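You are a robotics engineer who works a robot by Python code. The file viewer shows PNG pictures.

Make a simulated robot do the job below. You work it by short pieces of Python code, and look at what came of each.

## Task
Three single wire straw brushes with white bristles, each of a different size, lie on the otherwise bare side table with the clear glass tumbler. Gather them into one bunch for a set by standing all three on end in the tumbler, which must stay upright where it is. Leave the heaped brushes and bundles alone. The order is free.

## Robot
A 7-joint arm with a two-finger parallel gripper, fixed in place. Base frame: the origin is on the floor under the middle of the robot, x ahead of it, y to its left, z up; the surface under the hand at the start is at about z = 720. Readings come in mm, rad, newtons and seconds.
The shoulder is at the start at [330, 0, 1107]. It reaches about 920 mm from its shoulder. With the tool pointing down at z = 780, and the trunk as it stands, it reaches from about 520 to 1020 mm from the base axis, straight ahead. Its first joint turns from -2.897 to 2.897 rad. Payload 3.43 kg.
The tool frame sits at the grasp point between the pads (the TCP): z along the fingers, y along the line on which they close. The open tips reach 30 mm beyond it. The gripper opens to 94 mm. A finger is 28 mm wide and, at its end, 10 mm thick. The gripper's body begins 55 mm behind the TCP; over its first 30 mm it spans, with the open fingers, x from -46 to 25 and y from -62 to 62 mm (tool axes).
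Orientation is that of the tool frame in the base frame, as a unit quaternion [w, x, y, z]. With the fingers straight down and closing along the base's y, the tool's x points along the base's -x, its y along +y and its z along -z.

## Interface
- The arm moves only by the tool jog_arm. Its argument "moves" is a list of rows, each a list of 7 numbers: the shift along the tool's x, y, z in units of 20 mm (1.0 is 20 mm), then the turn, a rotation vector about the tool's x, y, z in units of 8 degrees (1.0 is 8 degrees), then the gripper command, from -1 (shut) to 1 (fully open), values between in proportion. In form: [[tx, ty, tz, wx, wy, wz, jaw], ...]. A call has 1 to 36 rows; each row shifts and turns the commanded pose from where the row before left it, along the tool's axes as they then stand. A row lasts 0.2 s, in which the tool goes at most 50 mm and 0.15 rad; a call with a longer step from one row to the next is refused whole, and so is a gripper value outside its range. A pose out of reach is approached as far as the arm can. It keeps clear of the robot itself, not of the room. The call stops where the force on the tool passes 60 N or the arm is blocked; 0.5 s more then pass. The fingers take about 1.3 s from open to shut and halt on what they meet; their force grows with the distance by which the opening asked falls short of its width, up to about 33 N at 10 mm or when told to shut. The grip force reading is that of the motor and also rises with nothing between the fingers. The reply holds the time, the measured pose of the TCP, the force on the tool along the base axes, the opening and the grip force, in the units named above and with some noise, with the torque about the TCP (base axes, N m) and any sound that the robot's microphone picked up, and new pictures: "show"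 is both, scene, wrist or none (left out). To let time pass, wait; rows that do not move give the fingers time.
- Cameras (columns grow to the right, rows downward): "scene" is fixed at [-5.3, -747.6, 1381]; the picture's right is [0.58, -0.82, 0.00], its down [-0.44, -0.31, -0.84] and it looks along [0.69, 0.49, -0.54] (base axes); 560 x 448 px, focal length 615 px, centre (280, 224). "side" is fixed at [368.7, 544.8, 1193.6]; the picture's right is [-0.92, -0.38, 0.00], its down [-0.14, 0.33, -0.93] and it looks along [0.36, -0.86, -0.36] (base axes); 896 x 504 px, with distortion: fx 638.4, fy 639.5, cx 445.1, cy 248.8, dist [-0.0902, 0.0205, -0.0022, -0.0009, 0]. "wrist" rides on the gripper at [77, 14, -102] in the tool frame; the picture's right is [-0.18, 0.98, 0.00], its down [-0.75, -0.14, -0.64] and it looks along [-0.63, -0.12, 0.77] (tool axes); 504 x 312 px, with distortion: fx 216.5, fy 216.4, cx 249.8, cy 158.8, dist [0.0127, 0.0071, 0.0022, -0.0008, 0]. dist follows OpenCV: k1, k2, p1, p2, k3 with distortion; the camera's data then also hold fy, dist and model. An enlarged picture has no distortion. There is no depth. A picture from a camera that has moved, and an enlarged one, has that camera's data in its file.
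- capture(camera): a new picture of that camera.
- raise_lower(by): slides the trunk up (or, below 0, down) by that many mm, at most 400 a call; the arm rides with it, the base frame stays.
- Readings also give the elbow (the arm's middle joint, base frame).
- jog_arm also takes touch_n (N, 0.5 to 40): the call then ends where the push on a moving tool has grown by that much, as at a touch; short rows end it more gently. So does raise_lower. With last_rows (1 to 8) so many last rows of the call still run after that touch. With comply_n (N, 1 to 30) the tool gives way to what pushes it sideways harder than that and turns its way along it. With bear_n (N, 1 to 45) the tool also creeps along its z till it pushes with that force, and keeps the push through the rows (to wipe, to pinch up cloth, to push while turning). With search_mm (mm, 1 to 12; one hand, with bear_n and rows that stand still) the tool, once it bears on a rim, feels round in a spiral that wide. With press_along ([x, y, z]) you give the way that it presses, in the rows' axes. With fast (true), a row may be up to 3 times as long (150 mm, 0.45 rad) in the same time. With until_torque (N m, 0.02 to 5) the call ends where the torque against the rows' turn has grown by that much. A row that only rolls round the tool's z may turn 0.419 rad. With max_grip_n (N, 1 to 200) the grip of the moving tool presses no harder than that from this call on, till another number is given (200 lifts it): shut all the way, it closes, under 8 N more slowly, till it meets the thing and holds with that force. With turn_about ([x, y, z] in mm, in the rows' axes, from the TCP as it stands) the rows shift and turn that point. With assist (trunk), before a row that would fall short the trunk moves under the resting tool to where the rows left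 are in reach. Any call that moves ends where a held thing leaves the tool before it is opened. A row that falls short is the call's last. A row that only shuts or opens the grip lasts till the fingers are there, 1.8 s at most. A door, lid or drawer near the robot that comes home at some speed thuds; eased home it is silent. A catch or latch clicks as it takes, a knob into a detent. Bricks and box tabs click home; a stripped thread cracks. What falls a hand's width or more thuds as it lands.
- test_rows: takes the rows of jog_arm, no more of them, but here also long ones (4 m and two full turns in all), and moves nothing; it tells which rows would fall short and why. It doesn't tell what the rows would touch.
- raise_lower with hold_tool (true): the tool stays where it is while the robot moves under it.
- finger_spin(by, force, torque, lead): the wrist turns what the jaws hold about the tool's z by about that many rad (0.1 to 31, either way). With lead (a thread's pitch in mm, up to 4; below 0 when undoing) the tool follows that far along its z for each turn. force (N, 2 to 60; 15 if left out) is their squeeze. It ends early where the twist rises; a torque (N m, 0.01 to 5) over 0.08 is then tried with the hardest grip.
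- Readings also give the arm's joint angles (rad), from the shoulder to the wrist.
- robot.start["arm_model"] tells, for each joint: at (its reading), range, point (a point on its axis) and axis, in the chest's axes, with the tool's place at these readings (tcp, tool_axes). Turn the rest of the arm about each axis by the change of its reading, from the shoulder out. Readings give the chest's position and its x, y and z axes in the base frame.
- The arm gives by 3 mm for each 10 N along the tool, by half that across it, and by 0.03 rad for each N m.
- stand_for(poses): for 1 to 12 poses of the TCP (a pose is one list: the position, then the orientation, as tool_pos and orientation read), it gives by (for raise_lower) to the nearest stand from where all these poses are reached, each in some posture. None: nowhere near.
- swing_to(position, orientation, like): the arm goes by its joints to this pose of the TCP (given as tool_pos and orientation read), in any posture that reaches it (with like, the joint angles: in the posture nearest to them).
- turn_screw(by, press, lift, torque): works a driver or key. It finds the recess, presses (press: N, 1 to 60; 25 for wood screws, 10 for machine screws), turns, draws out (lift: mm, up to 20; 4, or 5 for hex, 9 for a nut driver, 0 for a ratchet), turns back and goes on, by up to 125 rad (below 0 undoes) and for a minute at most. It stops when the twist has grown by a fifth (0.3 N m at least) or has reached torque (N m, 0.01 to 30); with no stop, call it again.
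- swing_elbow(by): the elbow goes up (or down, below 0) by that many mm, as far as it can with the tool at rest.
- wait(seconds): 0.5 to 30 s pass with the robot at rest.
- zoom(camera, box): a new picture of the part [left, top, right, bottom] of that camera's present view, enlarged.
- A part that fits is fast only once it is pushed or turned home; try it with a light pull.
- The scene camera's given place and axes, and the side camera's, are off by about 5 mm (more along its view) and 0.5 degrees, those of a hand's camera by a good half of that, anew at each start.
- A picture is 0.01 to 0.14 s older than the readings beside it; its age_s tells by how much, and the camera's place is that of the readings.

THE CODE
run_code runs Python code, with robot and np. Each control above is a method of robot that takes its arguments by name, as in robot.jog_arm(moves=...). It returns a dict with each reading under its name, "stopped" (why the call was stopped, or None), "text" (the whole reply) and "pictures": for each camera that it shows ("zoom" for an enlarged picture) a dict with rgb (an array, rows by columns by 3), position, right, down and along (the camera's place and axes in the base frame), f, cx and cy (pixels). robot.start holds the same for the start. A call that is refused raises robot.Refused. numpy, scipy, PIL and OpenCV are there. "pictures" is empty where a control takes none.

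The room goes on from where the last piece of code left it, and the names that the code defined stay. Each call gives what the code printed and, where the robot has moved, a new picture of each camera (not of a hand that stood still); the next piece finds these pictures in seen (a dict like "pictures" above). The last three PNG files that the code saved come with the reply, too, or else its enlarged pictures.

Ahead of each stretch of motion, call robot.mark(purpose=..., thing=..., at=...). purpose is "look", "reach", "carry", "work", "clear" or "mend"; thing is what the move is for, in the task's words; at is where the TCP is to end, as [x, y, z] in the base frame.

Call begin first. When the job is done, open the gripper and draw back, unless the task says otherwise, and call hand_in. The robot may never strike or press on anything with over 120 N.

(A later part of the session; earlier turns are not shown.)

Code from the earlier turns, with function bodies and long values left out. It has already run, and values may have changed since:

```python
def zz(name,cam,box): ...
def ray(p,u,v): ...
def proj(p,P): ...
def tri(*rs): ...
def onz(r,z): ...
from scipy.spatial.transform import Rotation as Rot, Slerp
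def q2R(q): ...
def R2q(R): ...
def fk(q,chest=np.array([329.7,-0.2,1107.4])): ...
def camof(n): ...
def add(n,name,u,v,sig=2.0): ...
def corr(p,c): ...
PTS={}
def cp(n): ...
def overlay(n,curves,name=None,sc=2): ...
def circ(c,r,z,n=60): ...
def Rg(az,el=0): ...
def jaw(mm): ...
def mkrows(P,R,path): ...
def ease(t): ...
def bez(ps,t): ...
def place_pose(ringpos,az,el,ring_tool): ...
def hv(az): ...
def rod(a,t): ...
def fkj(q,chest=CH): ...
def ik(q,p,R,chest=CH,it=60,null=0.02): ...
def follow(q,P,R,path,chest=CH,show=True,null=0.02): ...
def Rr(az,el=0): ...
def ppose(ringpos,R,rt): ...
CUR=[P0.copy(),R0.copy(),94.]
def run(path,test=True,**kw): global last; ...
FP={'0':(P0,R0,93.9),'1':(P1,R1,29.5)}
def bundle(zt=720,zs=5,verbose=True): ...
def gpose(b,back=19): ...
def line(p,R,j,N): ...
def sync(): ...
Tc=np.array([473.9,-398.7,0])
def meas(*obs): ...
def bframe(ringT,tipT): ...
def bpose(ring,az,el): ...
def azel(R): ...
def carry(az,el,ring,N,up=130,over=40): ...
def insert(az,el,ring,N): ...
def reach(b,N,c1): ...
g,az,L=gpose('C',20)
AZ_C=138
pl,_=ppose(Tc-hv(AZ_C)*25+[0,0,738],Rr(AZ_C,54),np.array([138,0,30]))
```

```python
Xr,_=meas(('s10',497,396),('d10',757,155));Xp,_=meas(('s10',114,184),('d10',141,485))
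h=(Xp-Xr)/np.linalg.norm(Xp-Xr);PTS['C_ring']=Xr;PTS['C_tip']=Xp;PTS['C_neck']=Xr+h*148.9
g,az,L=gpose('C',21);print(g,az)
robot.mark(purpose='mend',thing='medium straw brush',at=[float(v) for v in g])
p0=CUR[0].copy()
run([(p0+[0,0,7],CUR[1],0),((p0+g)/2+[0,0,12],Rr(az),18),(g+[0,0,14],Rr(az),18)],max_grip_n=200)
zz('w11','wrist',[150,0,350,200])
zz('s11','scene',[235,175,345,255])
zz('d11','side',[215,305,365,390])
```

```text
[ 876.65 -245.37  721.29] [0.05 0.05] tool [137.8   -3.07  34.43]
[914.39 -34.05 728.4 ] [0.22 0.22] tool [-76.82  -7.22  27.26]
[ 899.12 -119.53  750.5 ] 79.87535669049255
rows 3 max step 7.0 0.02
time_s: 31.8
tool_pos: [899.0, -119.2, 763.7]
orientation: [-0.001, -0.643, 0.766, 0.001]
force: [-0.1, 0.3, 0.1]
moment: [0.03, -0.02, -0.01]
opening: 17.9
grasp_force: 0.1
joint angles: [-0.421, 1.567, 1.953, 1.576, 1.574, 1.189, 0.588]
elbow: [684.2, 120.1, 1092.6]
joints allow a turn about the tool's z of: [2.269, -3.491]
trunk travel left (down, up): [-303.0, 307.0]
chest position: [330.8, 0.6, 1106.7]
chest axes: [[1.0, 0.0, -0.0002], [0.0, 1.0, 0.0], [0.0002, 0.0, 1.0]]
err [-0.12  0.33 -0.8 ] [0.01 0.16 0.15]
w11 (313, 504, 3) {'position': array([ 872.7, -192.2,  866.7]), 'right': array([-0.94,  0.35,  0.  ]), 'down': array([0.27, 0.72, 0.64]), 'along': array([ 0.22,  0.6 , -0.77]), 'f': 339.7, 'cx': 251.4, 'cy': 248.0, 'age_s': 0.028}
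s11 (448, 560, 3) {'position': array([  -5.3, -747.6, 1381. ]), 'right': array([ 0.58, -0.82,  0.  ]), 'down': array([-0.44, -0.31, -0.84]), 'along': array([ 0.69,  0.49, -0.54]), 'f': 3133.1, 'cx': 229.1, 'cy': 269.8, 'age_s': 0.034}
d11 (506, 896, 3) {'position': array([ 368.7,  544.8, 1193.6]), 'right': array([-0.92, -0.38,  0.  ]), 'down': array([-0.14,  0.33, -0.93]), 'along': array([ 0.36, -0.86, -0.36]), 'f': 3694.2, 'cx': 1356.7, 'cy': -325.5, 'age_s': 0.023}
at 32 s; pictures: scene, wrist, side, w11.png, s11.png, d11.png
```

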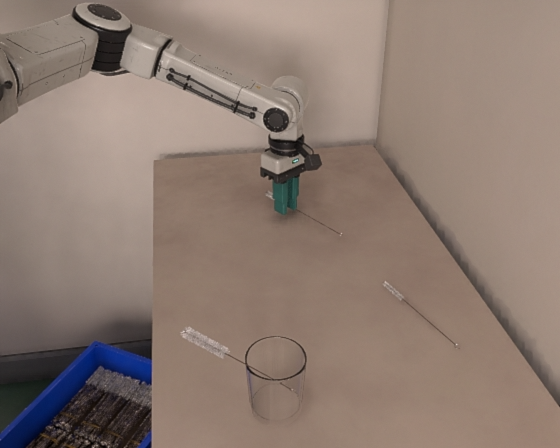

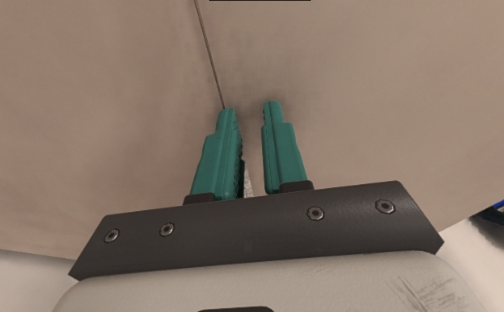

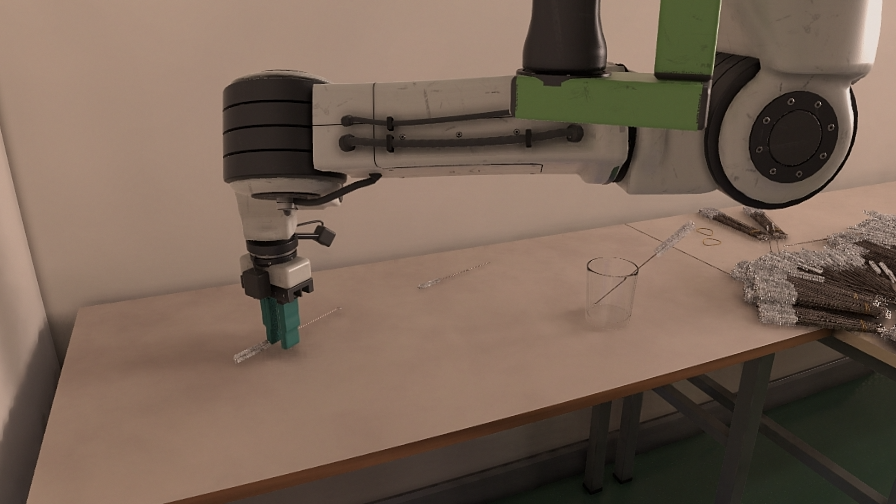

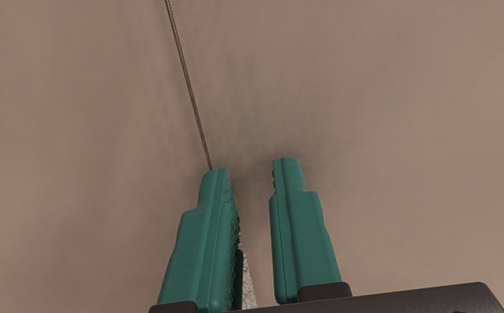

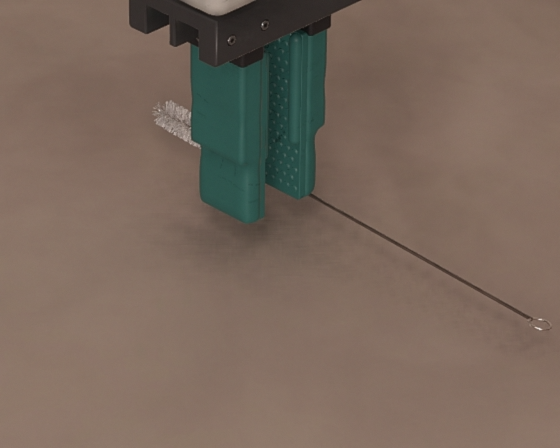

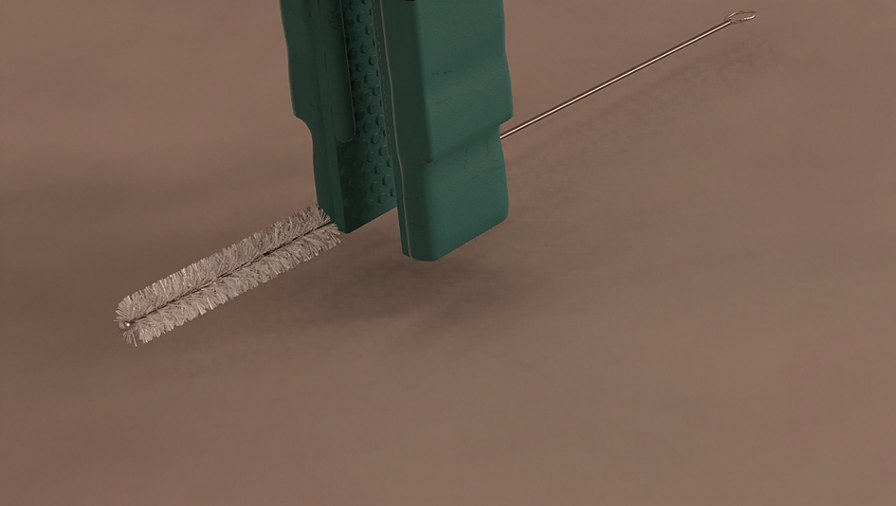

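```python
meas(('s11',541,324),('d11',742,16));meas(('s11',159,111),('d11',126,326))
last=robot.wait(seconds=2)
zz('w12','wrist',[195,85,305,160])
zz('s12','scene',[240,175,350,255])
zz('d12','side',[215,295,365,380])
```

```text
[ 888.01 -257.64  729.51] [0.01 0.01] tool [138.24 -13.26  34.19]
[928.89 -47.07 736.62] [0.19 0.19] tool [-76.22 -17.02  27.01]
w12 (313, 504, 3) {'position': array([ 872.5, -192.3,  866.6]), 'right': array([-0.94,  0.35,  0.  ]), 'down': array([0.27, 0.72, 0.64]), 'along': array([ 0.22,  0.6 , -0.77]), 'f': 901.3, 'cx': 251.0, 'cy': 307.5, 'age_s': 0.032}
s12 (448, 560, 3) {'position': array([  -5.3, -747.6, 1381. ]), 'right': array([ 0.58, -0.82,  0.  ]), 'down': array([-0.44, -0.31, -0.84]), 'along': array([ 0.69,  0.49, -0.54]), 'f': 3133.1, 'cx': 203.6, 'cy': 269.8, 'age_s': 0.038}
d12 (506, 896, 3) {'position': array([ 368.7,  544.8, 1193.6]), 'right': array([-0.92, -0.38,  0.  ]), 'down': array([-0.14,  0.33, -0.93]), 'along': array([ 0.36, -0.86, -0.36]), 'f': 3708.9, 'cx': 1359.8, 'cy': -268.7, 'age_s': 0.027}
at 34 s; pictures: scene, wrist, side, w12.png, s12.png, d12.png
```

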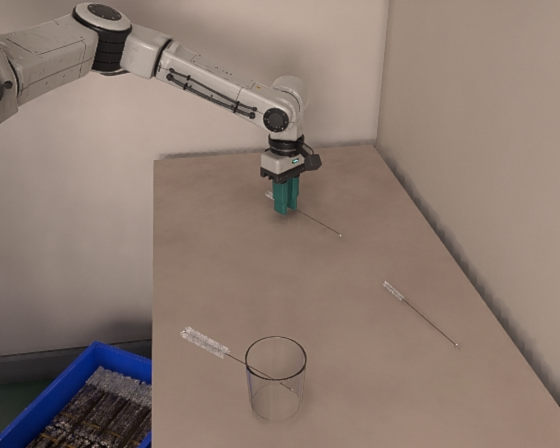

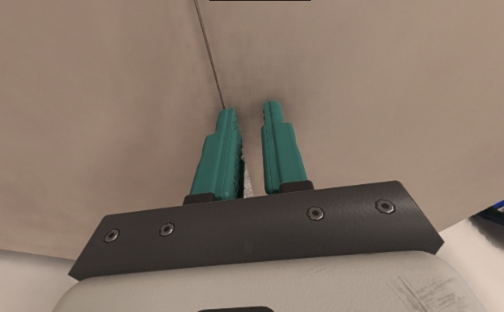

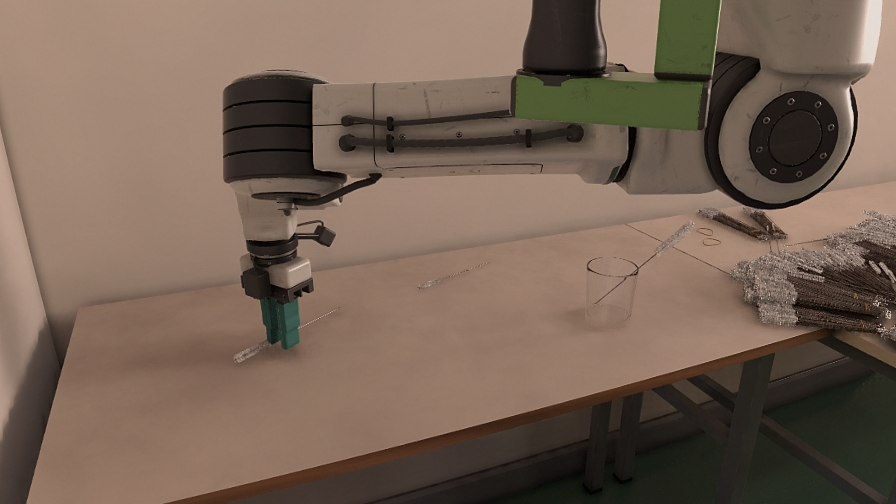

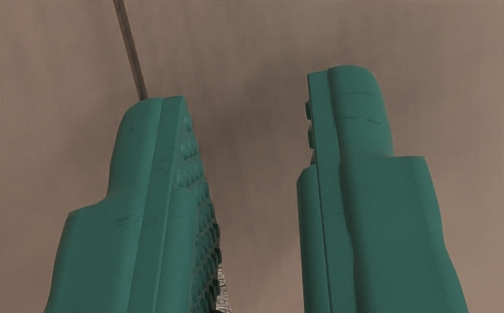

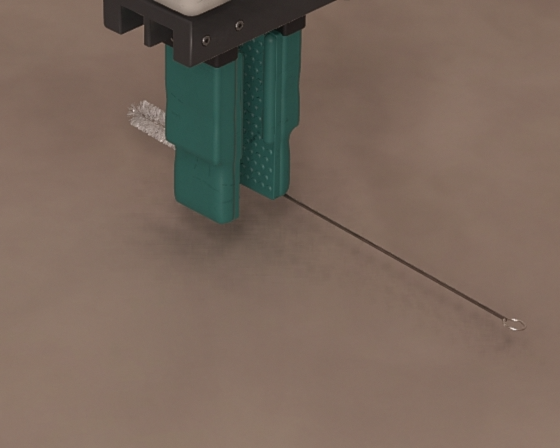

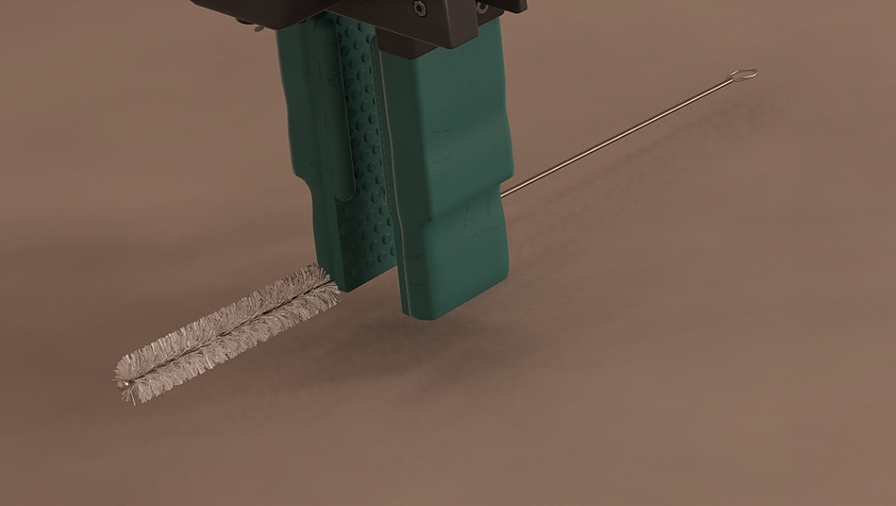

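```python
piv=np.array([14,0,30.]);w0=CUR[0]+CUR[1]@piv;w1=np.array([w0[0],w0[1],727.5])
path=[]
for i in range(1,9):
    t=ease(i/8);R=Rr(az,16*t);path.append((w0+(w1-w0)*min(1,t*2)-R@piv,R,18))
run(path)
zz('w13','wrist',[195,85,305,160])
zz('s13','scene',[240,175,350,255])
zz('d13','side',[215,295,365,380])
```

```text
rows 8 max step 2.6 0.051
time_s: 35.7
tool_pos: [897.1, -127.2, 760.5]
orientation: [0.109, -0.635, 0.759, 0.09]
force: [0.1, 0.3, 0.0]
moment: [0.0, -0.01, 0.0]
opening: 17.9
grasp_force: 0.1
joint angles: [-0.264, 1.606, 2.065, 1.536, 1.651, 1.328, 0.447]
elbow: [697.1, 65.8, 1102.4]
joints allow a turn about the tool's z of: [2.443, -3.491]
trunk travel left (down, up): [-303.0, 307.0]
chest position: [330.7, 0.6, 1106.8]
chest axes: [[1.0, 0.0, -0.0002], [0.0, 1.0, 0.0], [0.0002, 0.0, 1.0]]
err [-0.47  1.01  0.3 ] [ 0.24 -0.15 -0.06]
w13 (313, 504, 3) {'position': array([ 865.2, -226.1,  836.5]), 'right': array([-0.94,  0.35,  0.05]), 'down': array([0.23, 0.51, 0.83]), 'along': array([ 0.26,  0.79, -0.56]), 'f': 901.3, 'cx': 251.0, 'cy': 307.5, 'age_s': 0.036}
s13 (448, 560, 3) {'position': array([  -5.3, -747.6, 1381. ]), 'right': array([ 0.58, -0.82,  0.  ]), 'down': array([-0.44, -0.31, -0.84]), 'along': array([ 0.69,  0.49, -0.54]), 'f': 3133.1, 'cx': 203.6, 'cy': 269.8, 'age_s': 0.042}
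d13 (506, 896, 3) {'position': array([ 368.7,  544.8, 1193.6]), 'right': array([-0.92, -0.38,  0.  ]), 'down': array([-0.14,  0.33, -0.93]), 'along': array([ 0.36, -0.86, -0.36]), 'f': 3708.9, 'cx': 1359.8, 'cy': -268.7, 'age_s': 0.031}
at 36 s; pictures: scene, wrist, side, w13.png, s13.png, d13.png
```

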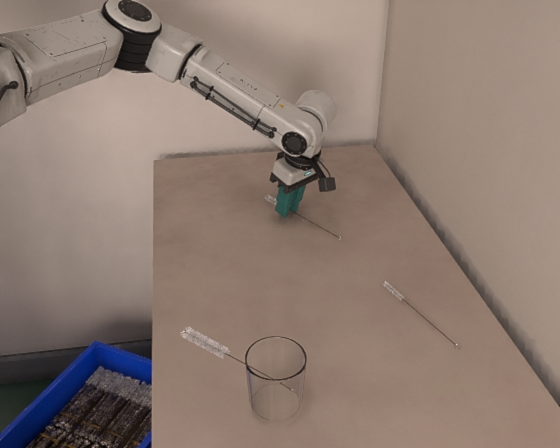

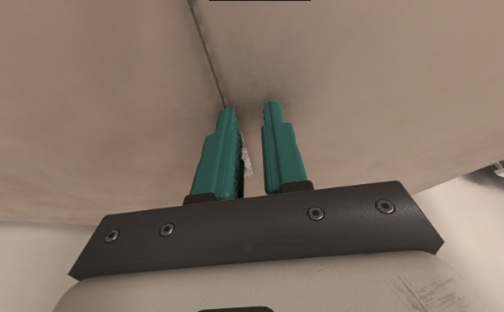

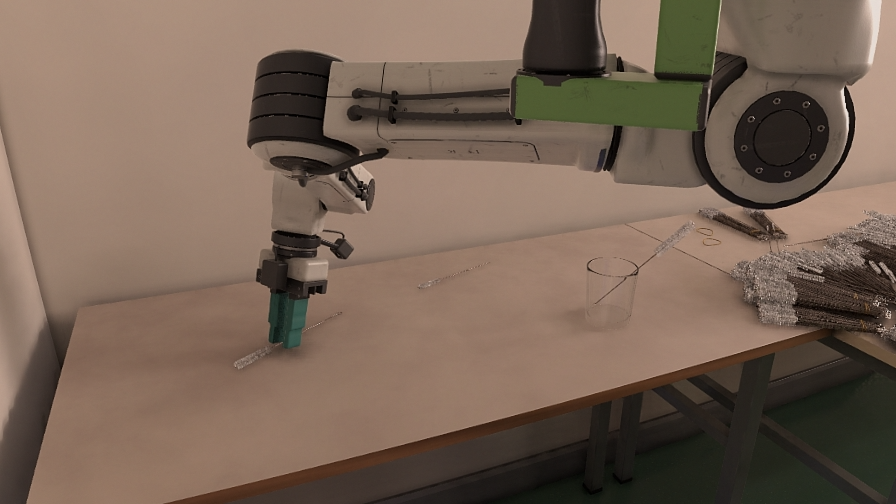

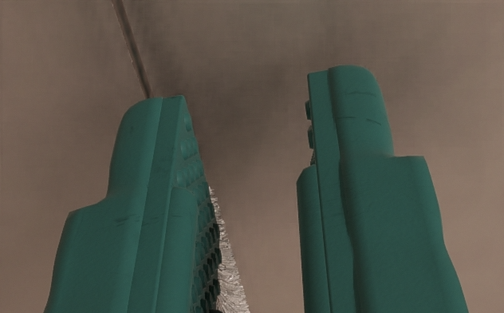

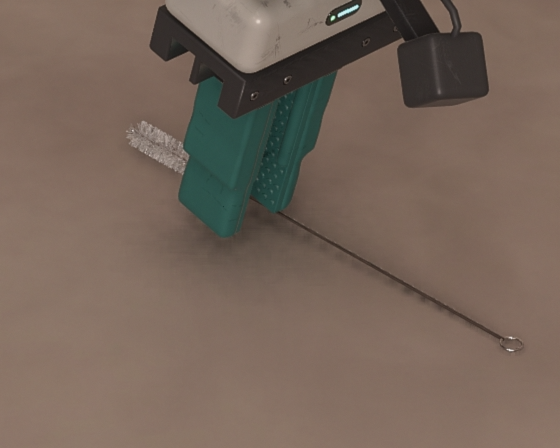

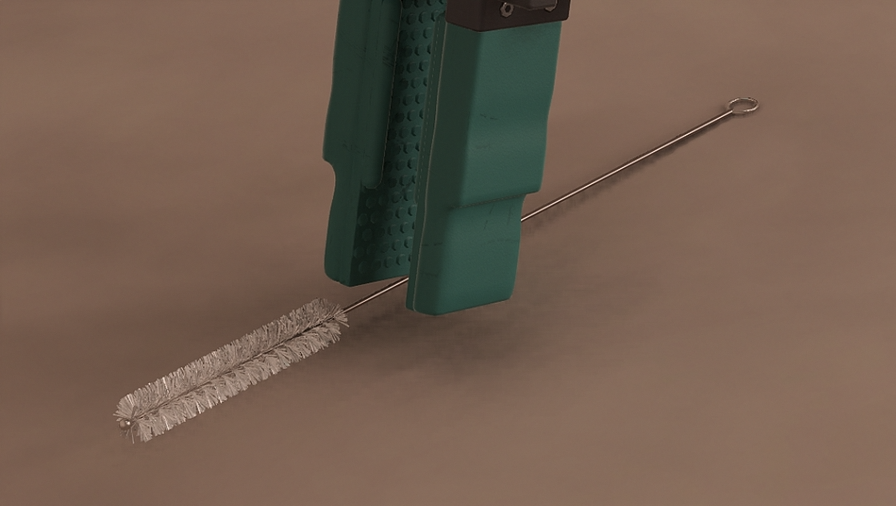

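```python
Xr,_=meas(('s13',511,344),('d13',743,105));Xp,_=meas(('s13',132,131),('d13',126,423))
h=(Xp-Xr)/np.linalg.norm(Xp-Xr);PTS['C_ring']=Xr;PTS['C_tip']=Xp;PTS['C_neck']=Xr+h*148.9
g,az,L=gpose('C',23);g[2]=750.2;print(g,az)
tp=np.array([0,0,30.]);a=CUR[0]+CUR[1]@tp;b_=g+Rr(az)@tp;rv=Rot.from_matrix(CUR[1].T@Rr(az)).as_rotvec();path=[]
for i in range(1,11):
    t=i/10;R=CUR[1]@Rot.from_rotvec(rv*ease(min(1,t*1.3))).as_matrix()
    path.append((bez([a,a+[0,0,10],b_+[0,0,24],b_+[0,0,6],b_],t)-R@tp,R,18))
run(path)
zz('w14','wrist',[195,85,305,160])
zz('d14','side',[215,295,365,380])
for k in ['C_ring','C_neck','C_tip']: print(k,q2R(last['orientation']).T@(PTS[k]-last['tool_pos']))
```

```text
[ 887.74 -256.45  720.27] [0.16 0.16] tool [134.98 -13.56   2.57]
[928.99 -46.13 726.75] [0.34 0.34] tool [-72.56 -17.    56.35]
[ 911.96 -132.96  750.2 ] 78.9037863371602
rows 10 max step 3.9 0.054
time_s: 38.0
tool_pos: [913.1, -132.8, 749.6]
orientation: [0.001, -0.637, 0.771, 0.0]
force: [0.9, -1.0, 1.4]
moment: [-0.01, 0.04, 0.02]
opening: 17.9
grasp_force: 0.0
joint angles: [-0.361, 1.534, 1.958, 1.478, 1.574, 1.182, 0.637]
elbow: [687.4, 100.1, 1080.7]
joints allow a turn about the tool's z of: [2.269, -3.665]
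trunk travel left (down, up): [-303.0, 307.0]
chest position: [330.7, 0.7, 1106.8]
chest axes: [[1.0, 0.0001, -0.0001], [-0.0001, 1.0, 0.0], [0.0001, 0.0, 1.0]]
err [ 1.14  0.16 -0.6 ] [ 0.07 -0.09  0.22]
w14 (313, 504, 3) {'position': array([ 884.4, -205.7,  851.6]), 'right': array([-0.93,  0.37,  0.  ]), 'down': array([0.28, 0.71, 0.64]), 'along': array([ 0.24,  0.6 , -0.76]), 'f': 901.3, 'cx': 251.0, 'cy': 307.5, 'age_s': 0.023}
d14 (506, 896, 3) {'position': array([ 368.7,  544.8, 1193.6]), 'right': array([-0.92, -0.38,  0.  ]), 'down': array([-0.14,  0.33, -0.93]), 'along': array([ 0.36, -0.86, -0.36]), 'f': 3708.9, 'cx': 1359.8, 'cy': -268.7, 'age_s': 0.019}
C_ring [126.26   1.61  29.13]
C_neck [-22.58   1.03  24.86]
C_tip [-88.08   0.77  22.98]
at 38 s; pictures: scene, wrist, side, w14.png, d14.png
```

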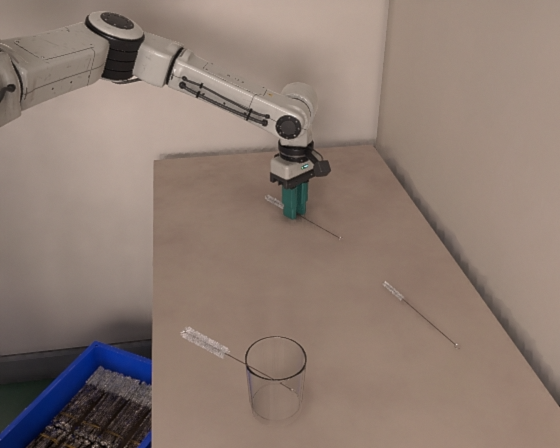

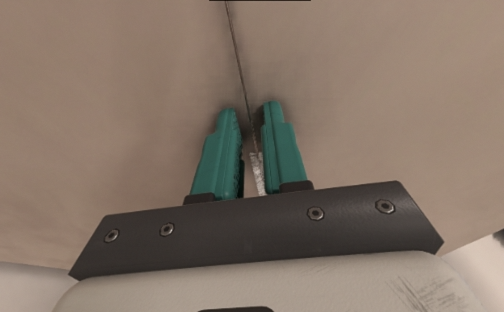

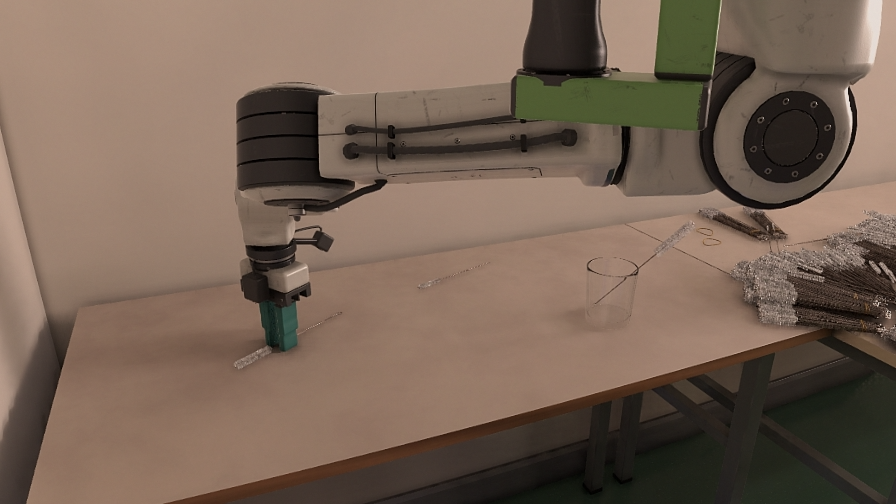

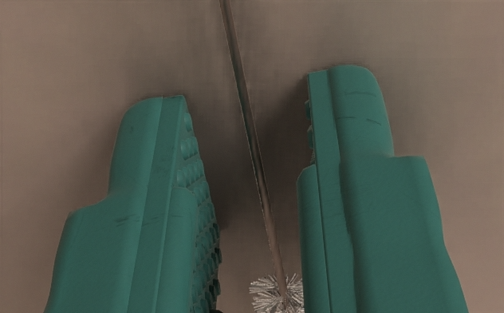

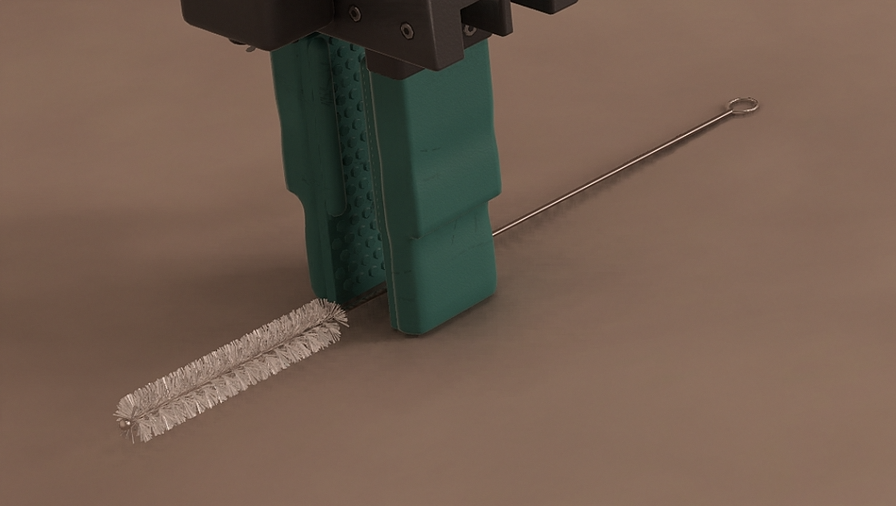

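```python
run([(CUR[0],CUR[1],0.7)],test=False)
zz('w15','wrist',[195,85,305,160])
zz('s15','scene',[240,175,350,255])
zz('d15','side',[215,295,365,380])
```

```text
rows 1 max step 0.0 0.0
time_s: 38.9
tool_pos: [912.9, -133.1, 749.6]
orientation: [0.001, -0.637, 0.771, -0.001]
force: [-1.4, 0.5, 5.1]
mean force: [-0.85, 0.36, 3.49]
moment: [-0.09, 0.04, -0.04]
opening: 0.1
grasp_force: 25.6
joint angles: [-0.361, 1.534, 1.958, 1.478, 1.574, 1.18, 0.637]
elbow: [689.1, 99.9, 1078.6]
joints allow a turn about the tool's z of: [2.269, -3.665]
trunk travel left (down, up): [-303.0, 307.0]
chest position: [330.4, 0.6, 1106.9]
chest axes: [[1.0, 0.0, 0.0], [0.0, 1.0, 0.0], [0.0, 0.0, 1.0]]
err [ 0.94 -0.14 -0.6 ] [-0.02 -0.16  0.22]
w15 (313, 504, 3) {'position': array([ 884.3, -205.8,  851.7]), 'right': array([-0.93,  0.37,  0.  ]), 'down': array([0.28, 0.71, 0.64]), 'along': array([ 0.24,  0.6 , -0.77]), 'f': 901.3, 'cx': 251.0, 'cy': 307.5, 'age_s': 0.019}
s15 (448, 560, 3) {'position': array([  -5.3, -747.6, 1381. ]), 'right': array([ 0.58, -0.82,  0.  ]), 'down': array([-0.44, -0.31, -0.84]), 'along': array([ 0.69,  0.49, -0.54]), 'f': 3133.1, 'cx': 203.6, 'cy': 269.8, 'age_s': 0.026}
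d15 (506, 896, 3) {'position': array([ 368.7,  544.8, 1193.6]), 'right': array([-0.92, -0.38,  0.  ]), 'down': array([-0.14,  0.33, -0.93]), 'along': array([ 0.36, -0.86, -0.36]), 'f': 3708.9, 'cx': 1359.8, 'cy': -268.7, 'age_s': 0.048}
at 39 s; pictures: scene, wrist, side, w15.png, s15.png, d15.png
```

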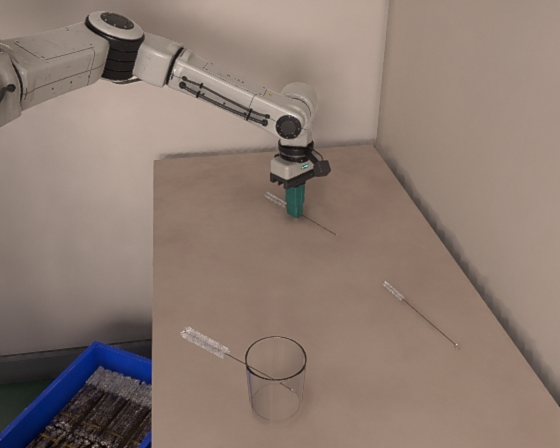

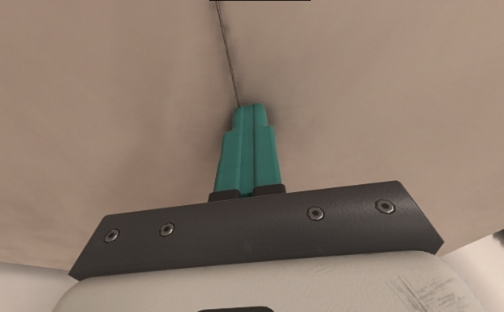

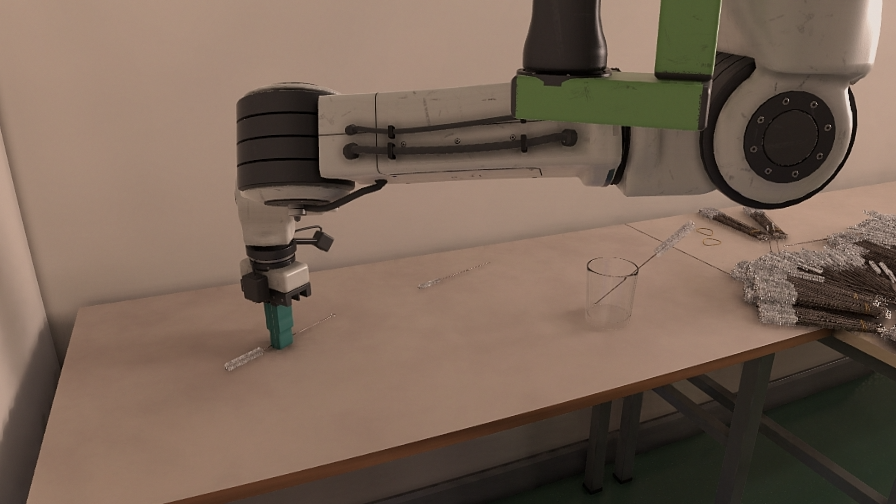

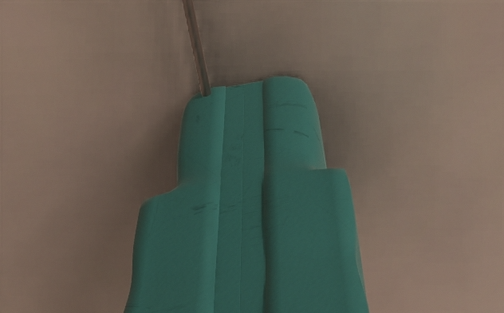

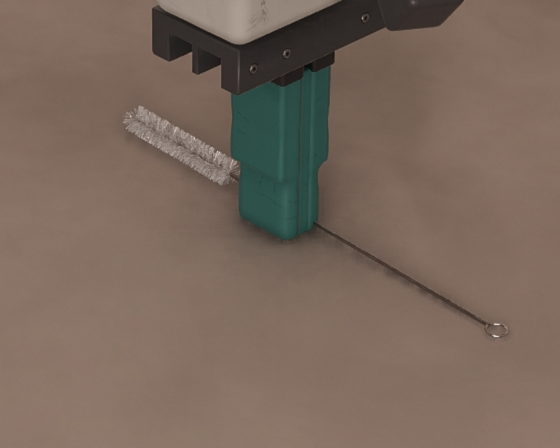

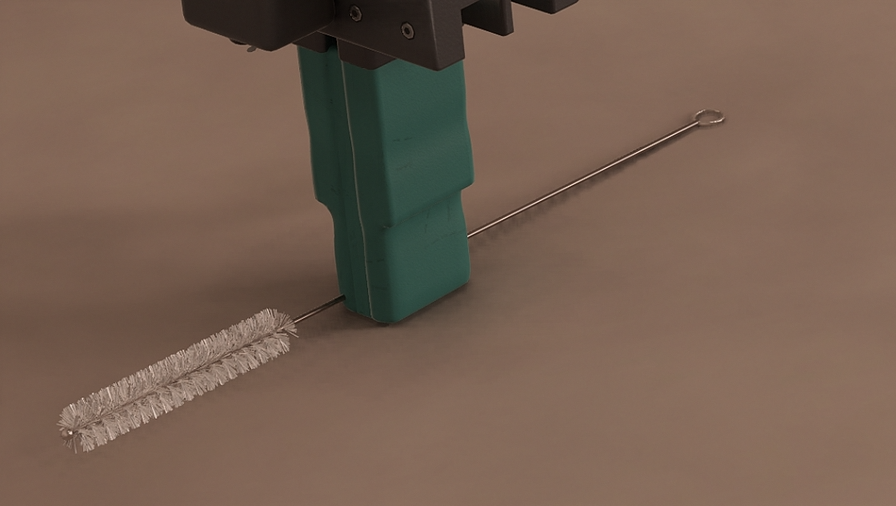

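```python
Xr,_=meas(('s15',497,330),('d15',709,117));Xp,_=meas(('s15',128,116),('d15',68,433))
h=(Xp-Xr)/np.linalg.norm(Xp-Xr);PTS['C_ring']=Xr;PTS['C_tip']=Xp;PTS['C_neck']=Xr+h*148.9
g,az,L=gpose('C',-18);g[2]=751.0;print(g,az)
robot.mark(purpose='mend',thing='medium straw brush',at=[float(v) for v in g])
a=CUR[0].copy();path=[]
for i in range(1,9):
    t=i/8
    path.append((bez([a,a+[0,0,25],a+[0,0,30],g+[0,0,30],g+[0,0,20]],t),Rr(az),0.7 if i<3 else 28))
run(path)
zz('w16','wrist',[175,70,335,195])
zz('s16','scene',[240,175,350,255])
zz('d16','side',[210,295,360,380])
```

```text
[ 893.15 -246.96  720.08] [0.01 0.01] tool [115.55  -2.    29.5 ]
[938.4  -37.12 726.93] [0.42 0.42] tool [-99.06  -6.88  22.72]
[928.32 -83.89 751.  ] 77.83109739086204
rows 8 max step 11.4 0.019
time_s: 41.4
tool_pos: [927.7, -85.1, 769.5]
orientation: [0.0, -0.628, 0.778, 0.001]
force: [0.2, -0.6, -0.5]
moment: [0.02, -0.02, -0.04]
opening: 28.3
grasp_force: 0.1
joint angles: [-0.438, 1.566, 1.941, 1.466, 1.536, 1.203, 0.761]
elbow: [680.3, 125.4, 1090.9]
joints allow a turn about the tool's z of: [2.094, -4.014]
trunk travel left (down, up): [-303.0, 307.0]
chest position: [330.8, 0.6, 1106.8]
chest axes: [[1.0, 0.0, -0.0002], [0.0, 1.0, 0.0], [0.0002, 0.0, 1.0]]
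err [-0.62 -1.21 -1.5 ] [ 0.09  0.07 -0.01]
w16 (313, 504, 3) {'position': array([ 898.4, -156.4,  871.3]), 'right': array([-0.92,  0.39,  0.  ]), 'down': array([0.3 , 0.71, 0.64]), 'along': array([ 0.25,  0.59, -0.77]), 'f': 541.4, 'cx': 238.8, 'cy': 222.2, 'age_s': 0.03}
s16 (448, 560, 3) {'position': array([  -5.3, -747.6, 1381. ]), 'right': array([ 0.58, -0.82,  0.  ]), 'down': array([-0.44, -0.31, -0.84]), 'along': array([ 0.69,  0.49, -0.54]), 'f': 3133.1, 'cx': 203.6, 'cy': 269.8, 'age_s': 0.037}
d16 (506, 896, 3) {'position': array([ 368.7,  544.8, 1193.6]), 'right': array([-0.92, -0.38,  0.  ]), 'down': array([-0.14,  0.33, -0.93]), 'along': array([ 0.36, -0.86, -0.36]), 'f': 3705.2, 'cx': 1388.6, 'cy': -268.5, 'age_s': 0.026}
at 41 s; pictures: scene, wrist, side, w16.png, s16.png, d16.png
```

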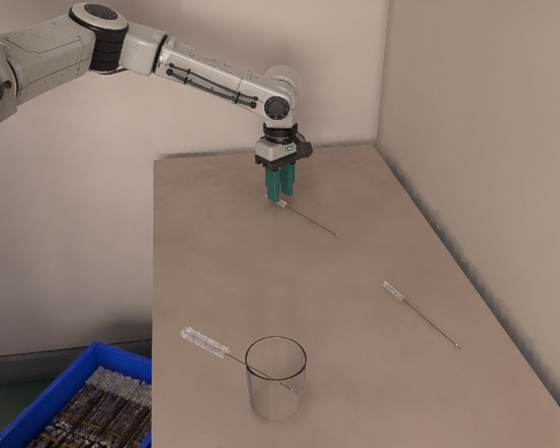

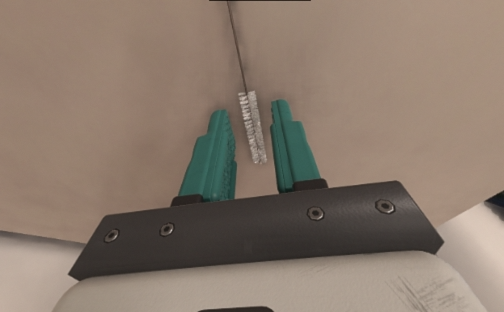

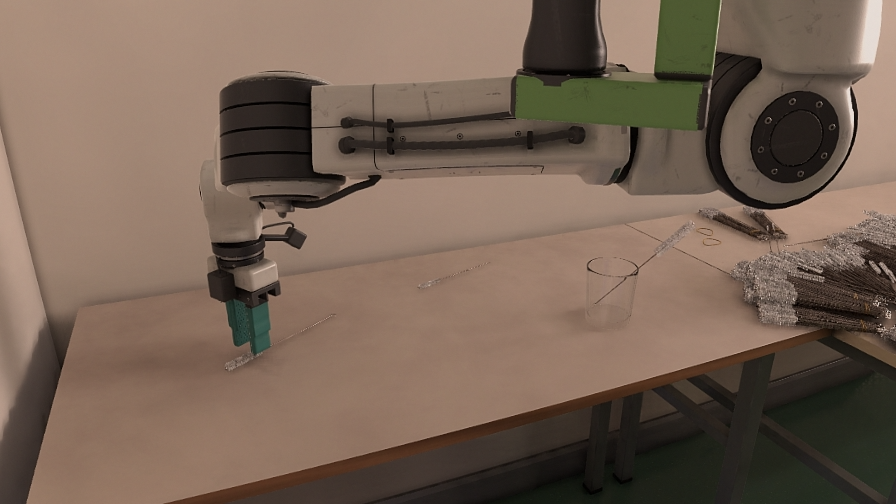

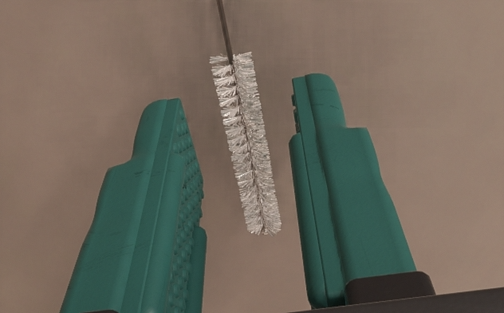

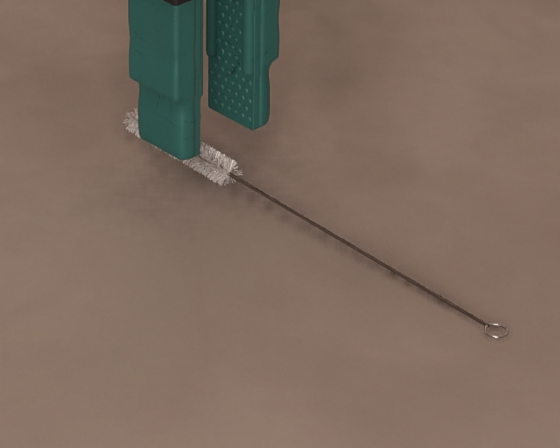

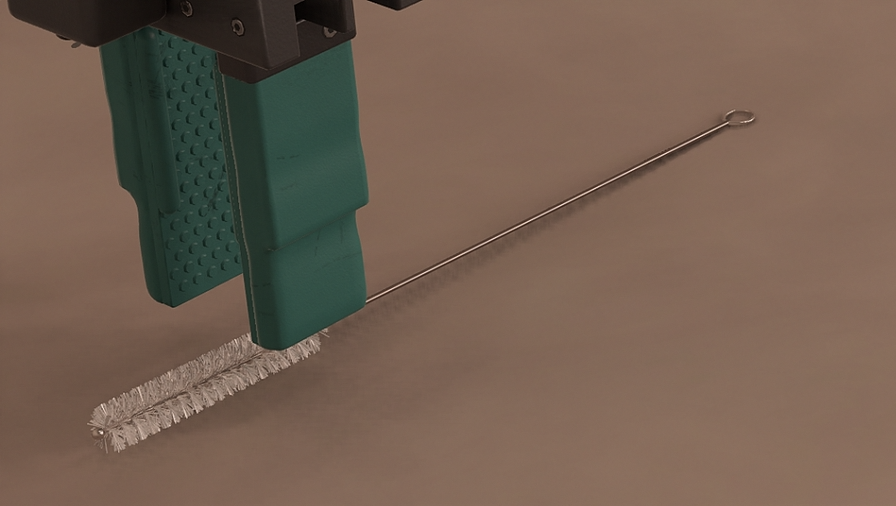

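```python
run(line(g+[0,0,-0.2],Rr(az),22,4)+[(g+[0,0,-0.2],Rr(az),9)],test=False)
zz('w17','wrist',[195,75,305,160])
zz('s17','scene',[240,175,350,255])
zz('d17','side',[210,295,360,380])
```

```text
rows 5 max step 6.9 0.0
time_s: 44.0
tool_pos: [927.6, -84.3, 751.2]
orientation: [0.0, -0.628, 0.778, 0.001]
force: [-0.1, -0.5, 0.0]
moment: [0.0, -0.03, 0.02]
opening: 23.0
grasp_force: 0.0
joint angles: [-0.426, 1.536, 1.958, 1.438, 1.553, 1.182, 0.768]
elbow: [680.8, 119.8, 1082.6]
joints allow a turn about the tool's z of: [2.094, -3.84]
trunk travel left (down, up): [-303.0, 307.0]
chest position: [330.8, 0.6, 1106.7]
chest axes: [[1.0, 0.0, -0.0002], [0.0, 1.0, 0.0], [0.0002, 0.0, 1.0]]
err [-0.72 -0.41  0.4 ] [ 0.09  0.07 -0.01]
w17 (313, 504, 3) {'position': array([ 899.4, -156.3,  852.3]), 'right': array([-0.92,  0.39,  0.  ]), 'down': array([0.3 , 0.71, 0.64]), 'along': array([ 0.25,  0.59, -0.77]), 'f': 795.4, 'cx': 251.2, 'cy': 308.0, 'age_s': 0.036}
s17 (448, 560, 3) {'position': array([  -5.3, -747.6, 1381. ]), 'right': array([ 0.58, -0.82,  0.  ]), 'down': array([-0.44, -0.31, -0.84]), 'along': array([ 0.69,  0.49, -0.54]), 'f': 3133.1, 'cx': 203.6, 'cy': 269.8, 'age_s': 0.042}
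d17 (506, 896, 3) {'position': array([ 368.7,  544.8, 1193.6]), 'right': array([-0.92, -0.38,  0.  ]), 'down': array([-0.14,  0.33, -0.93]), 'along': array([ 0.36, -0.86, -0.36]), 'f': 3705.2, 'cx': 1388.6, 'cy': -268.5, 'age_s': 0.031}
at 44 s; pictures: scene, wrist, side, w17.png, s17.png, d17.png
```

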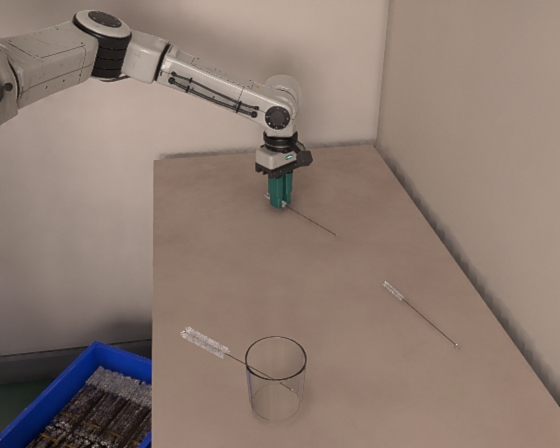

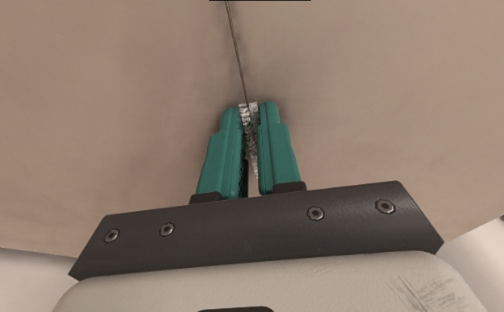

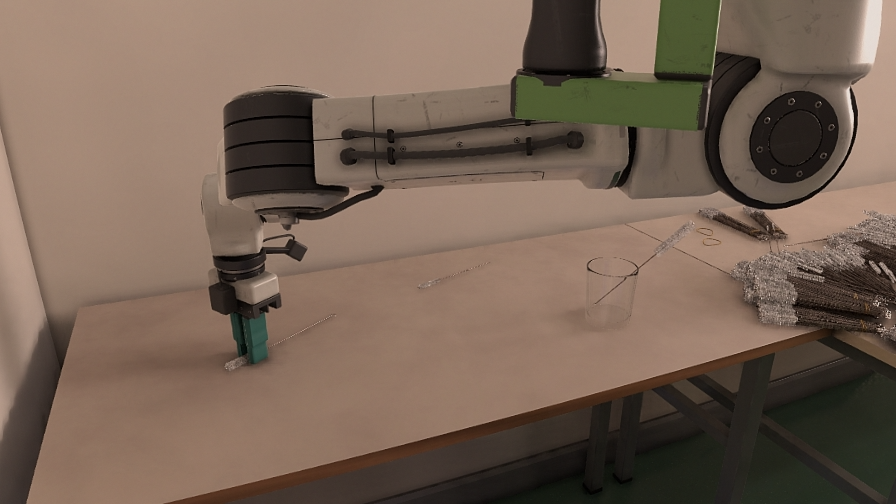

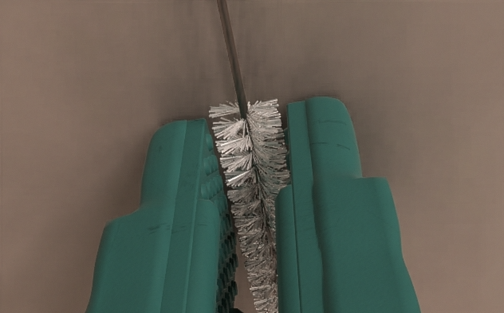

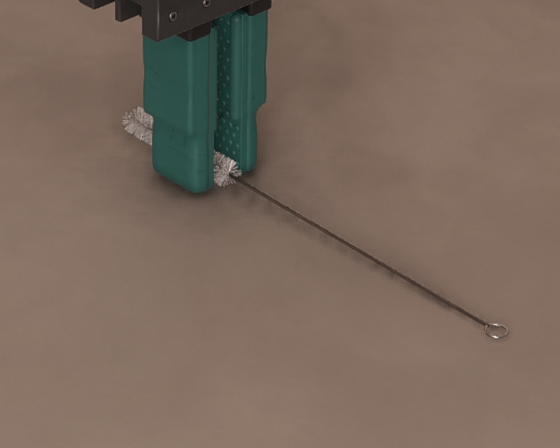

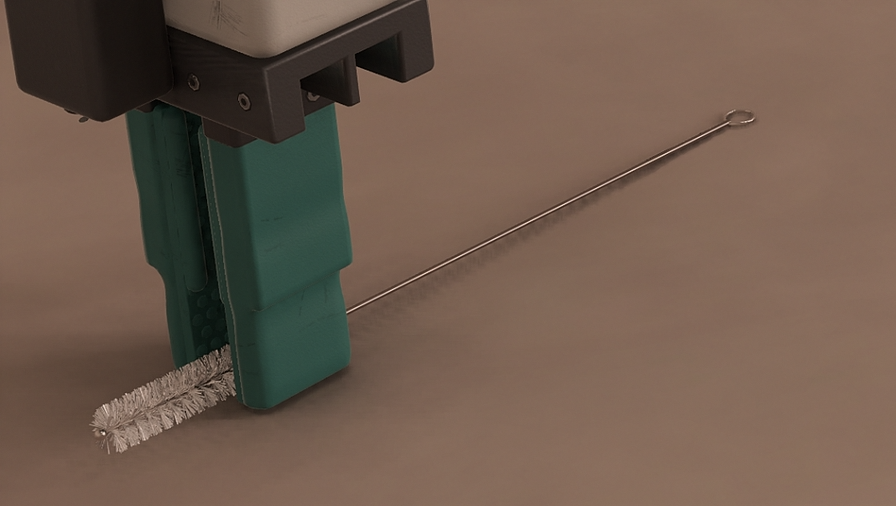

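```python
last=robot.wait(seconds=0.5);print(last['text'])
zz('w18','wrist',[195,75,305,160])
```

```text
time_s: 44.7
tool_pos: [927.6, -84.2, 751.3]
orientation: [0.0, -0.628, 0.778, 0.001]
force: [0.4, 0.2, -0.3]
mean force: [-0.26, 0.18, -0.06]
moment: [0.0, -0.01, -0.01]
opening: 9.7
grasp_force: 2.0
joint angles: [-0.426, 1.536, 1.958, 1.438, 1.553, 1.182, 0.77]
elbow: [680.8, 119.8, 1082.6]
trunk travel left (down, up): [-303.0, 307.0]
chest position: [330.8, 0.6, 1106.7]
chest axes: [[1.0, 0.0, -0.0002], [0.0, 1.0, 0.0], [0.0002, 0.0, 1.0]]
w18 (313, 504, 3) {'position': array([ 899.4, -156.3,  852.3]), 'right': array([-0.92,  0.39,  0.  ]), 'down': array([0.3 , 0.71, 0.64]), 'along': array([ 0.25,  0.59, -0.77]), 'f': 795.4, 'cx': 251.2, 'cy': 308.0, 'age_s': 0.047}
at 45 s; pictures: scene, wrist, side, w18.png
```

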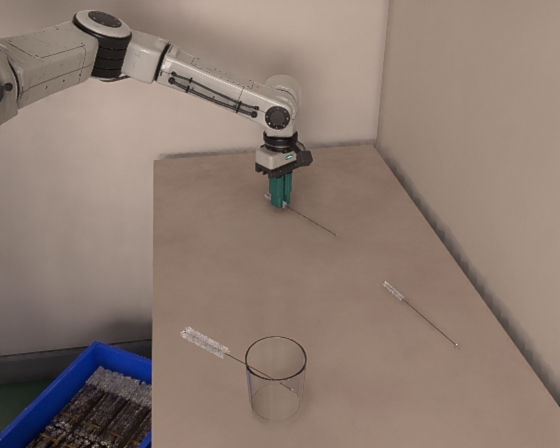

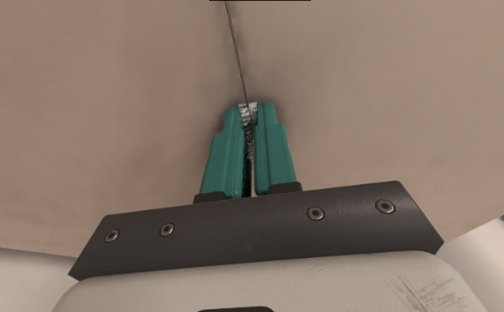

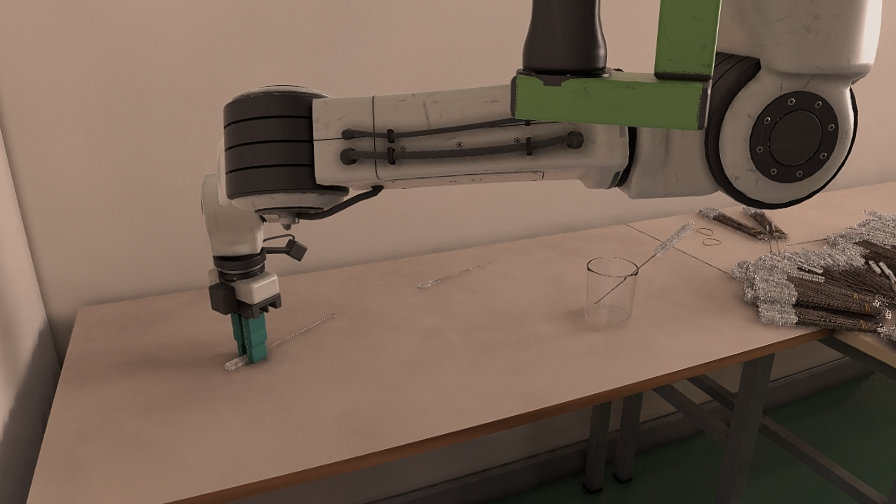

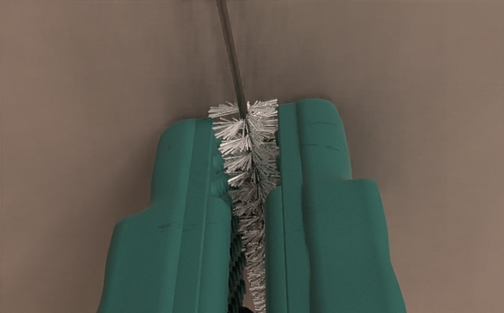

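```python
AZ_C=132
pl,_=ppose(Tc-hv(AZ_C)*25+[0,0,738],Rr(AZ_C,53),np.array([166,0,31]))
robot.mark(purpose='carry',thing='medium straw brush',at=[float(v) for v in pl])
run(line(CUR[0]+[0,0,35],CUR[1],9,5))
zz('w19','wrist',[195,75,305,160])
zz('s19','scene',[245,165,355,245])
zz('d19','side',[200,280,350,365])
```

```text
rows 5 max step 10.4 0.0
time_s: 46.1
tool_pos: [927.7, -83.7, 785.2]
orientation: [0.0, -0.628, 0.778, 0.001]
force: [0.2, 1.6, 0.1]
moment: [-0.03, 0.02, 0.0]
opening: 9.7
grasp_force: 2.2
joint angles: [-0.445, 1.59, 1.925, 1.485, 1.517, 1.22, 0.757]
elbow: [680.4, 127.7, 1101.0]
joints allow a turn about the tool's z of: [2.094, -4.014]
trunk travel left (down, up): [-303.0, 307.0]
chest position: [330.8, 0.7, 1106.7]
chest axes: [[1.0, 0.0, -0.0003], [0.0, 1.0, 0.0], [0.0003, 0.0, 1.0]]
err [-0.62  0.19 -0.6 ] [ 0.09  0.07 -0.01]
w19 (313, 504, 3) {'position': array([ 898.3, -157.7,  886.4]), 'right': array([-0.92,  0.39,  0.  ]), 'down': array([0.3 , 0.71, 0.64]), 'along': array([ 0.25,  0.59, -0.77]), 'f': 795.4, 'cx': 251.2, 'cy': 308.0, 'age_s': 0.039}
s19 (448, 560, 3) {'position': array([  -5.3, -747.6, 1381. ]), 'right': array([ 0.58, -0.82,  0.  ]), 'down': array([-0.44, -0.31, -0.84]), 'along': array([ 0.69,  0.49, -0.54]), 'f': 3133.1, 'cx': 178.2, 'cy': 320.7, 'age_s': 0.013}
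d19 (506, 896, 3) {'position': array([ 368.7,  544.8, 1193.6]), 'right': array([-0.92, -0.38,  0.  ]), 'down': array([-0.14,  0.33, -0.93]), 'along': array([ 0.36, -0.86, -0.36]), 'f': 3712.6, 'cx': 1449.0, 'cy': -181.8, 'age_s': 0.035}
at 46 s; pictures: scene, wrist, side, w19.png, s19.png, d19.png
```

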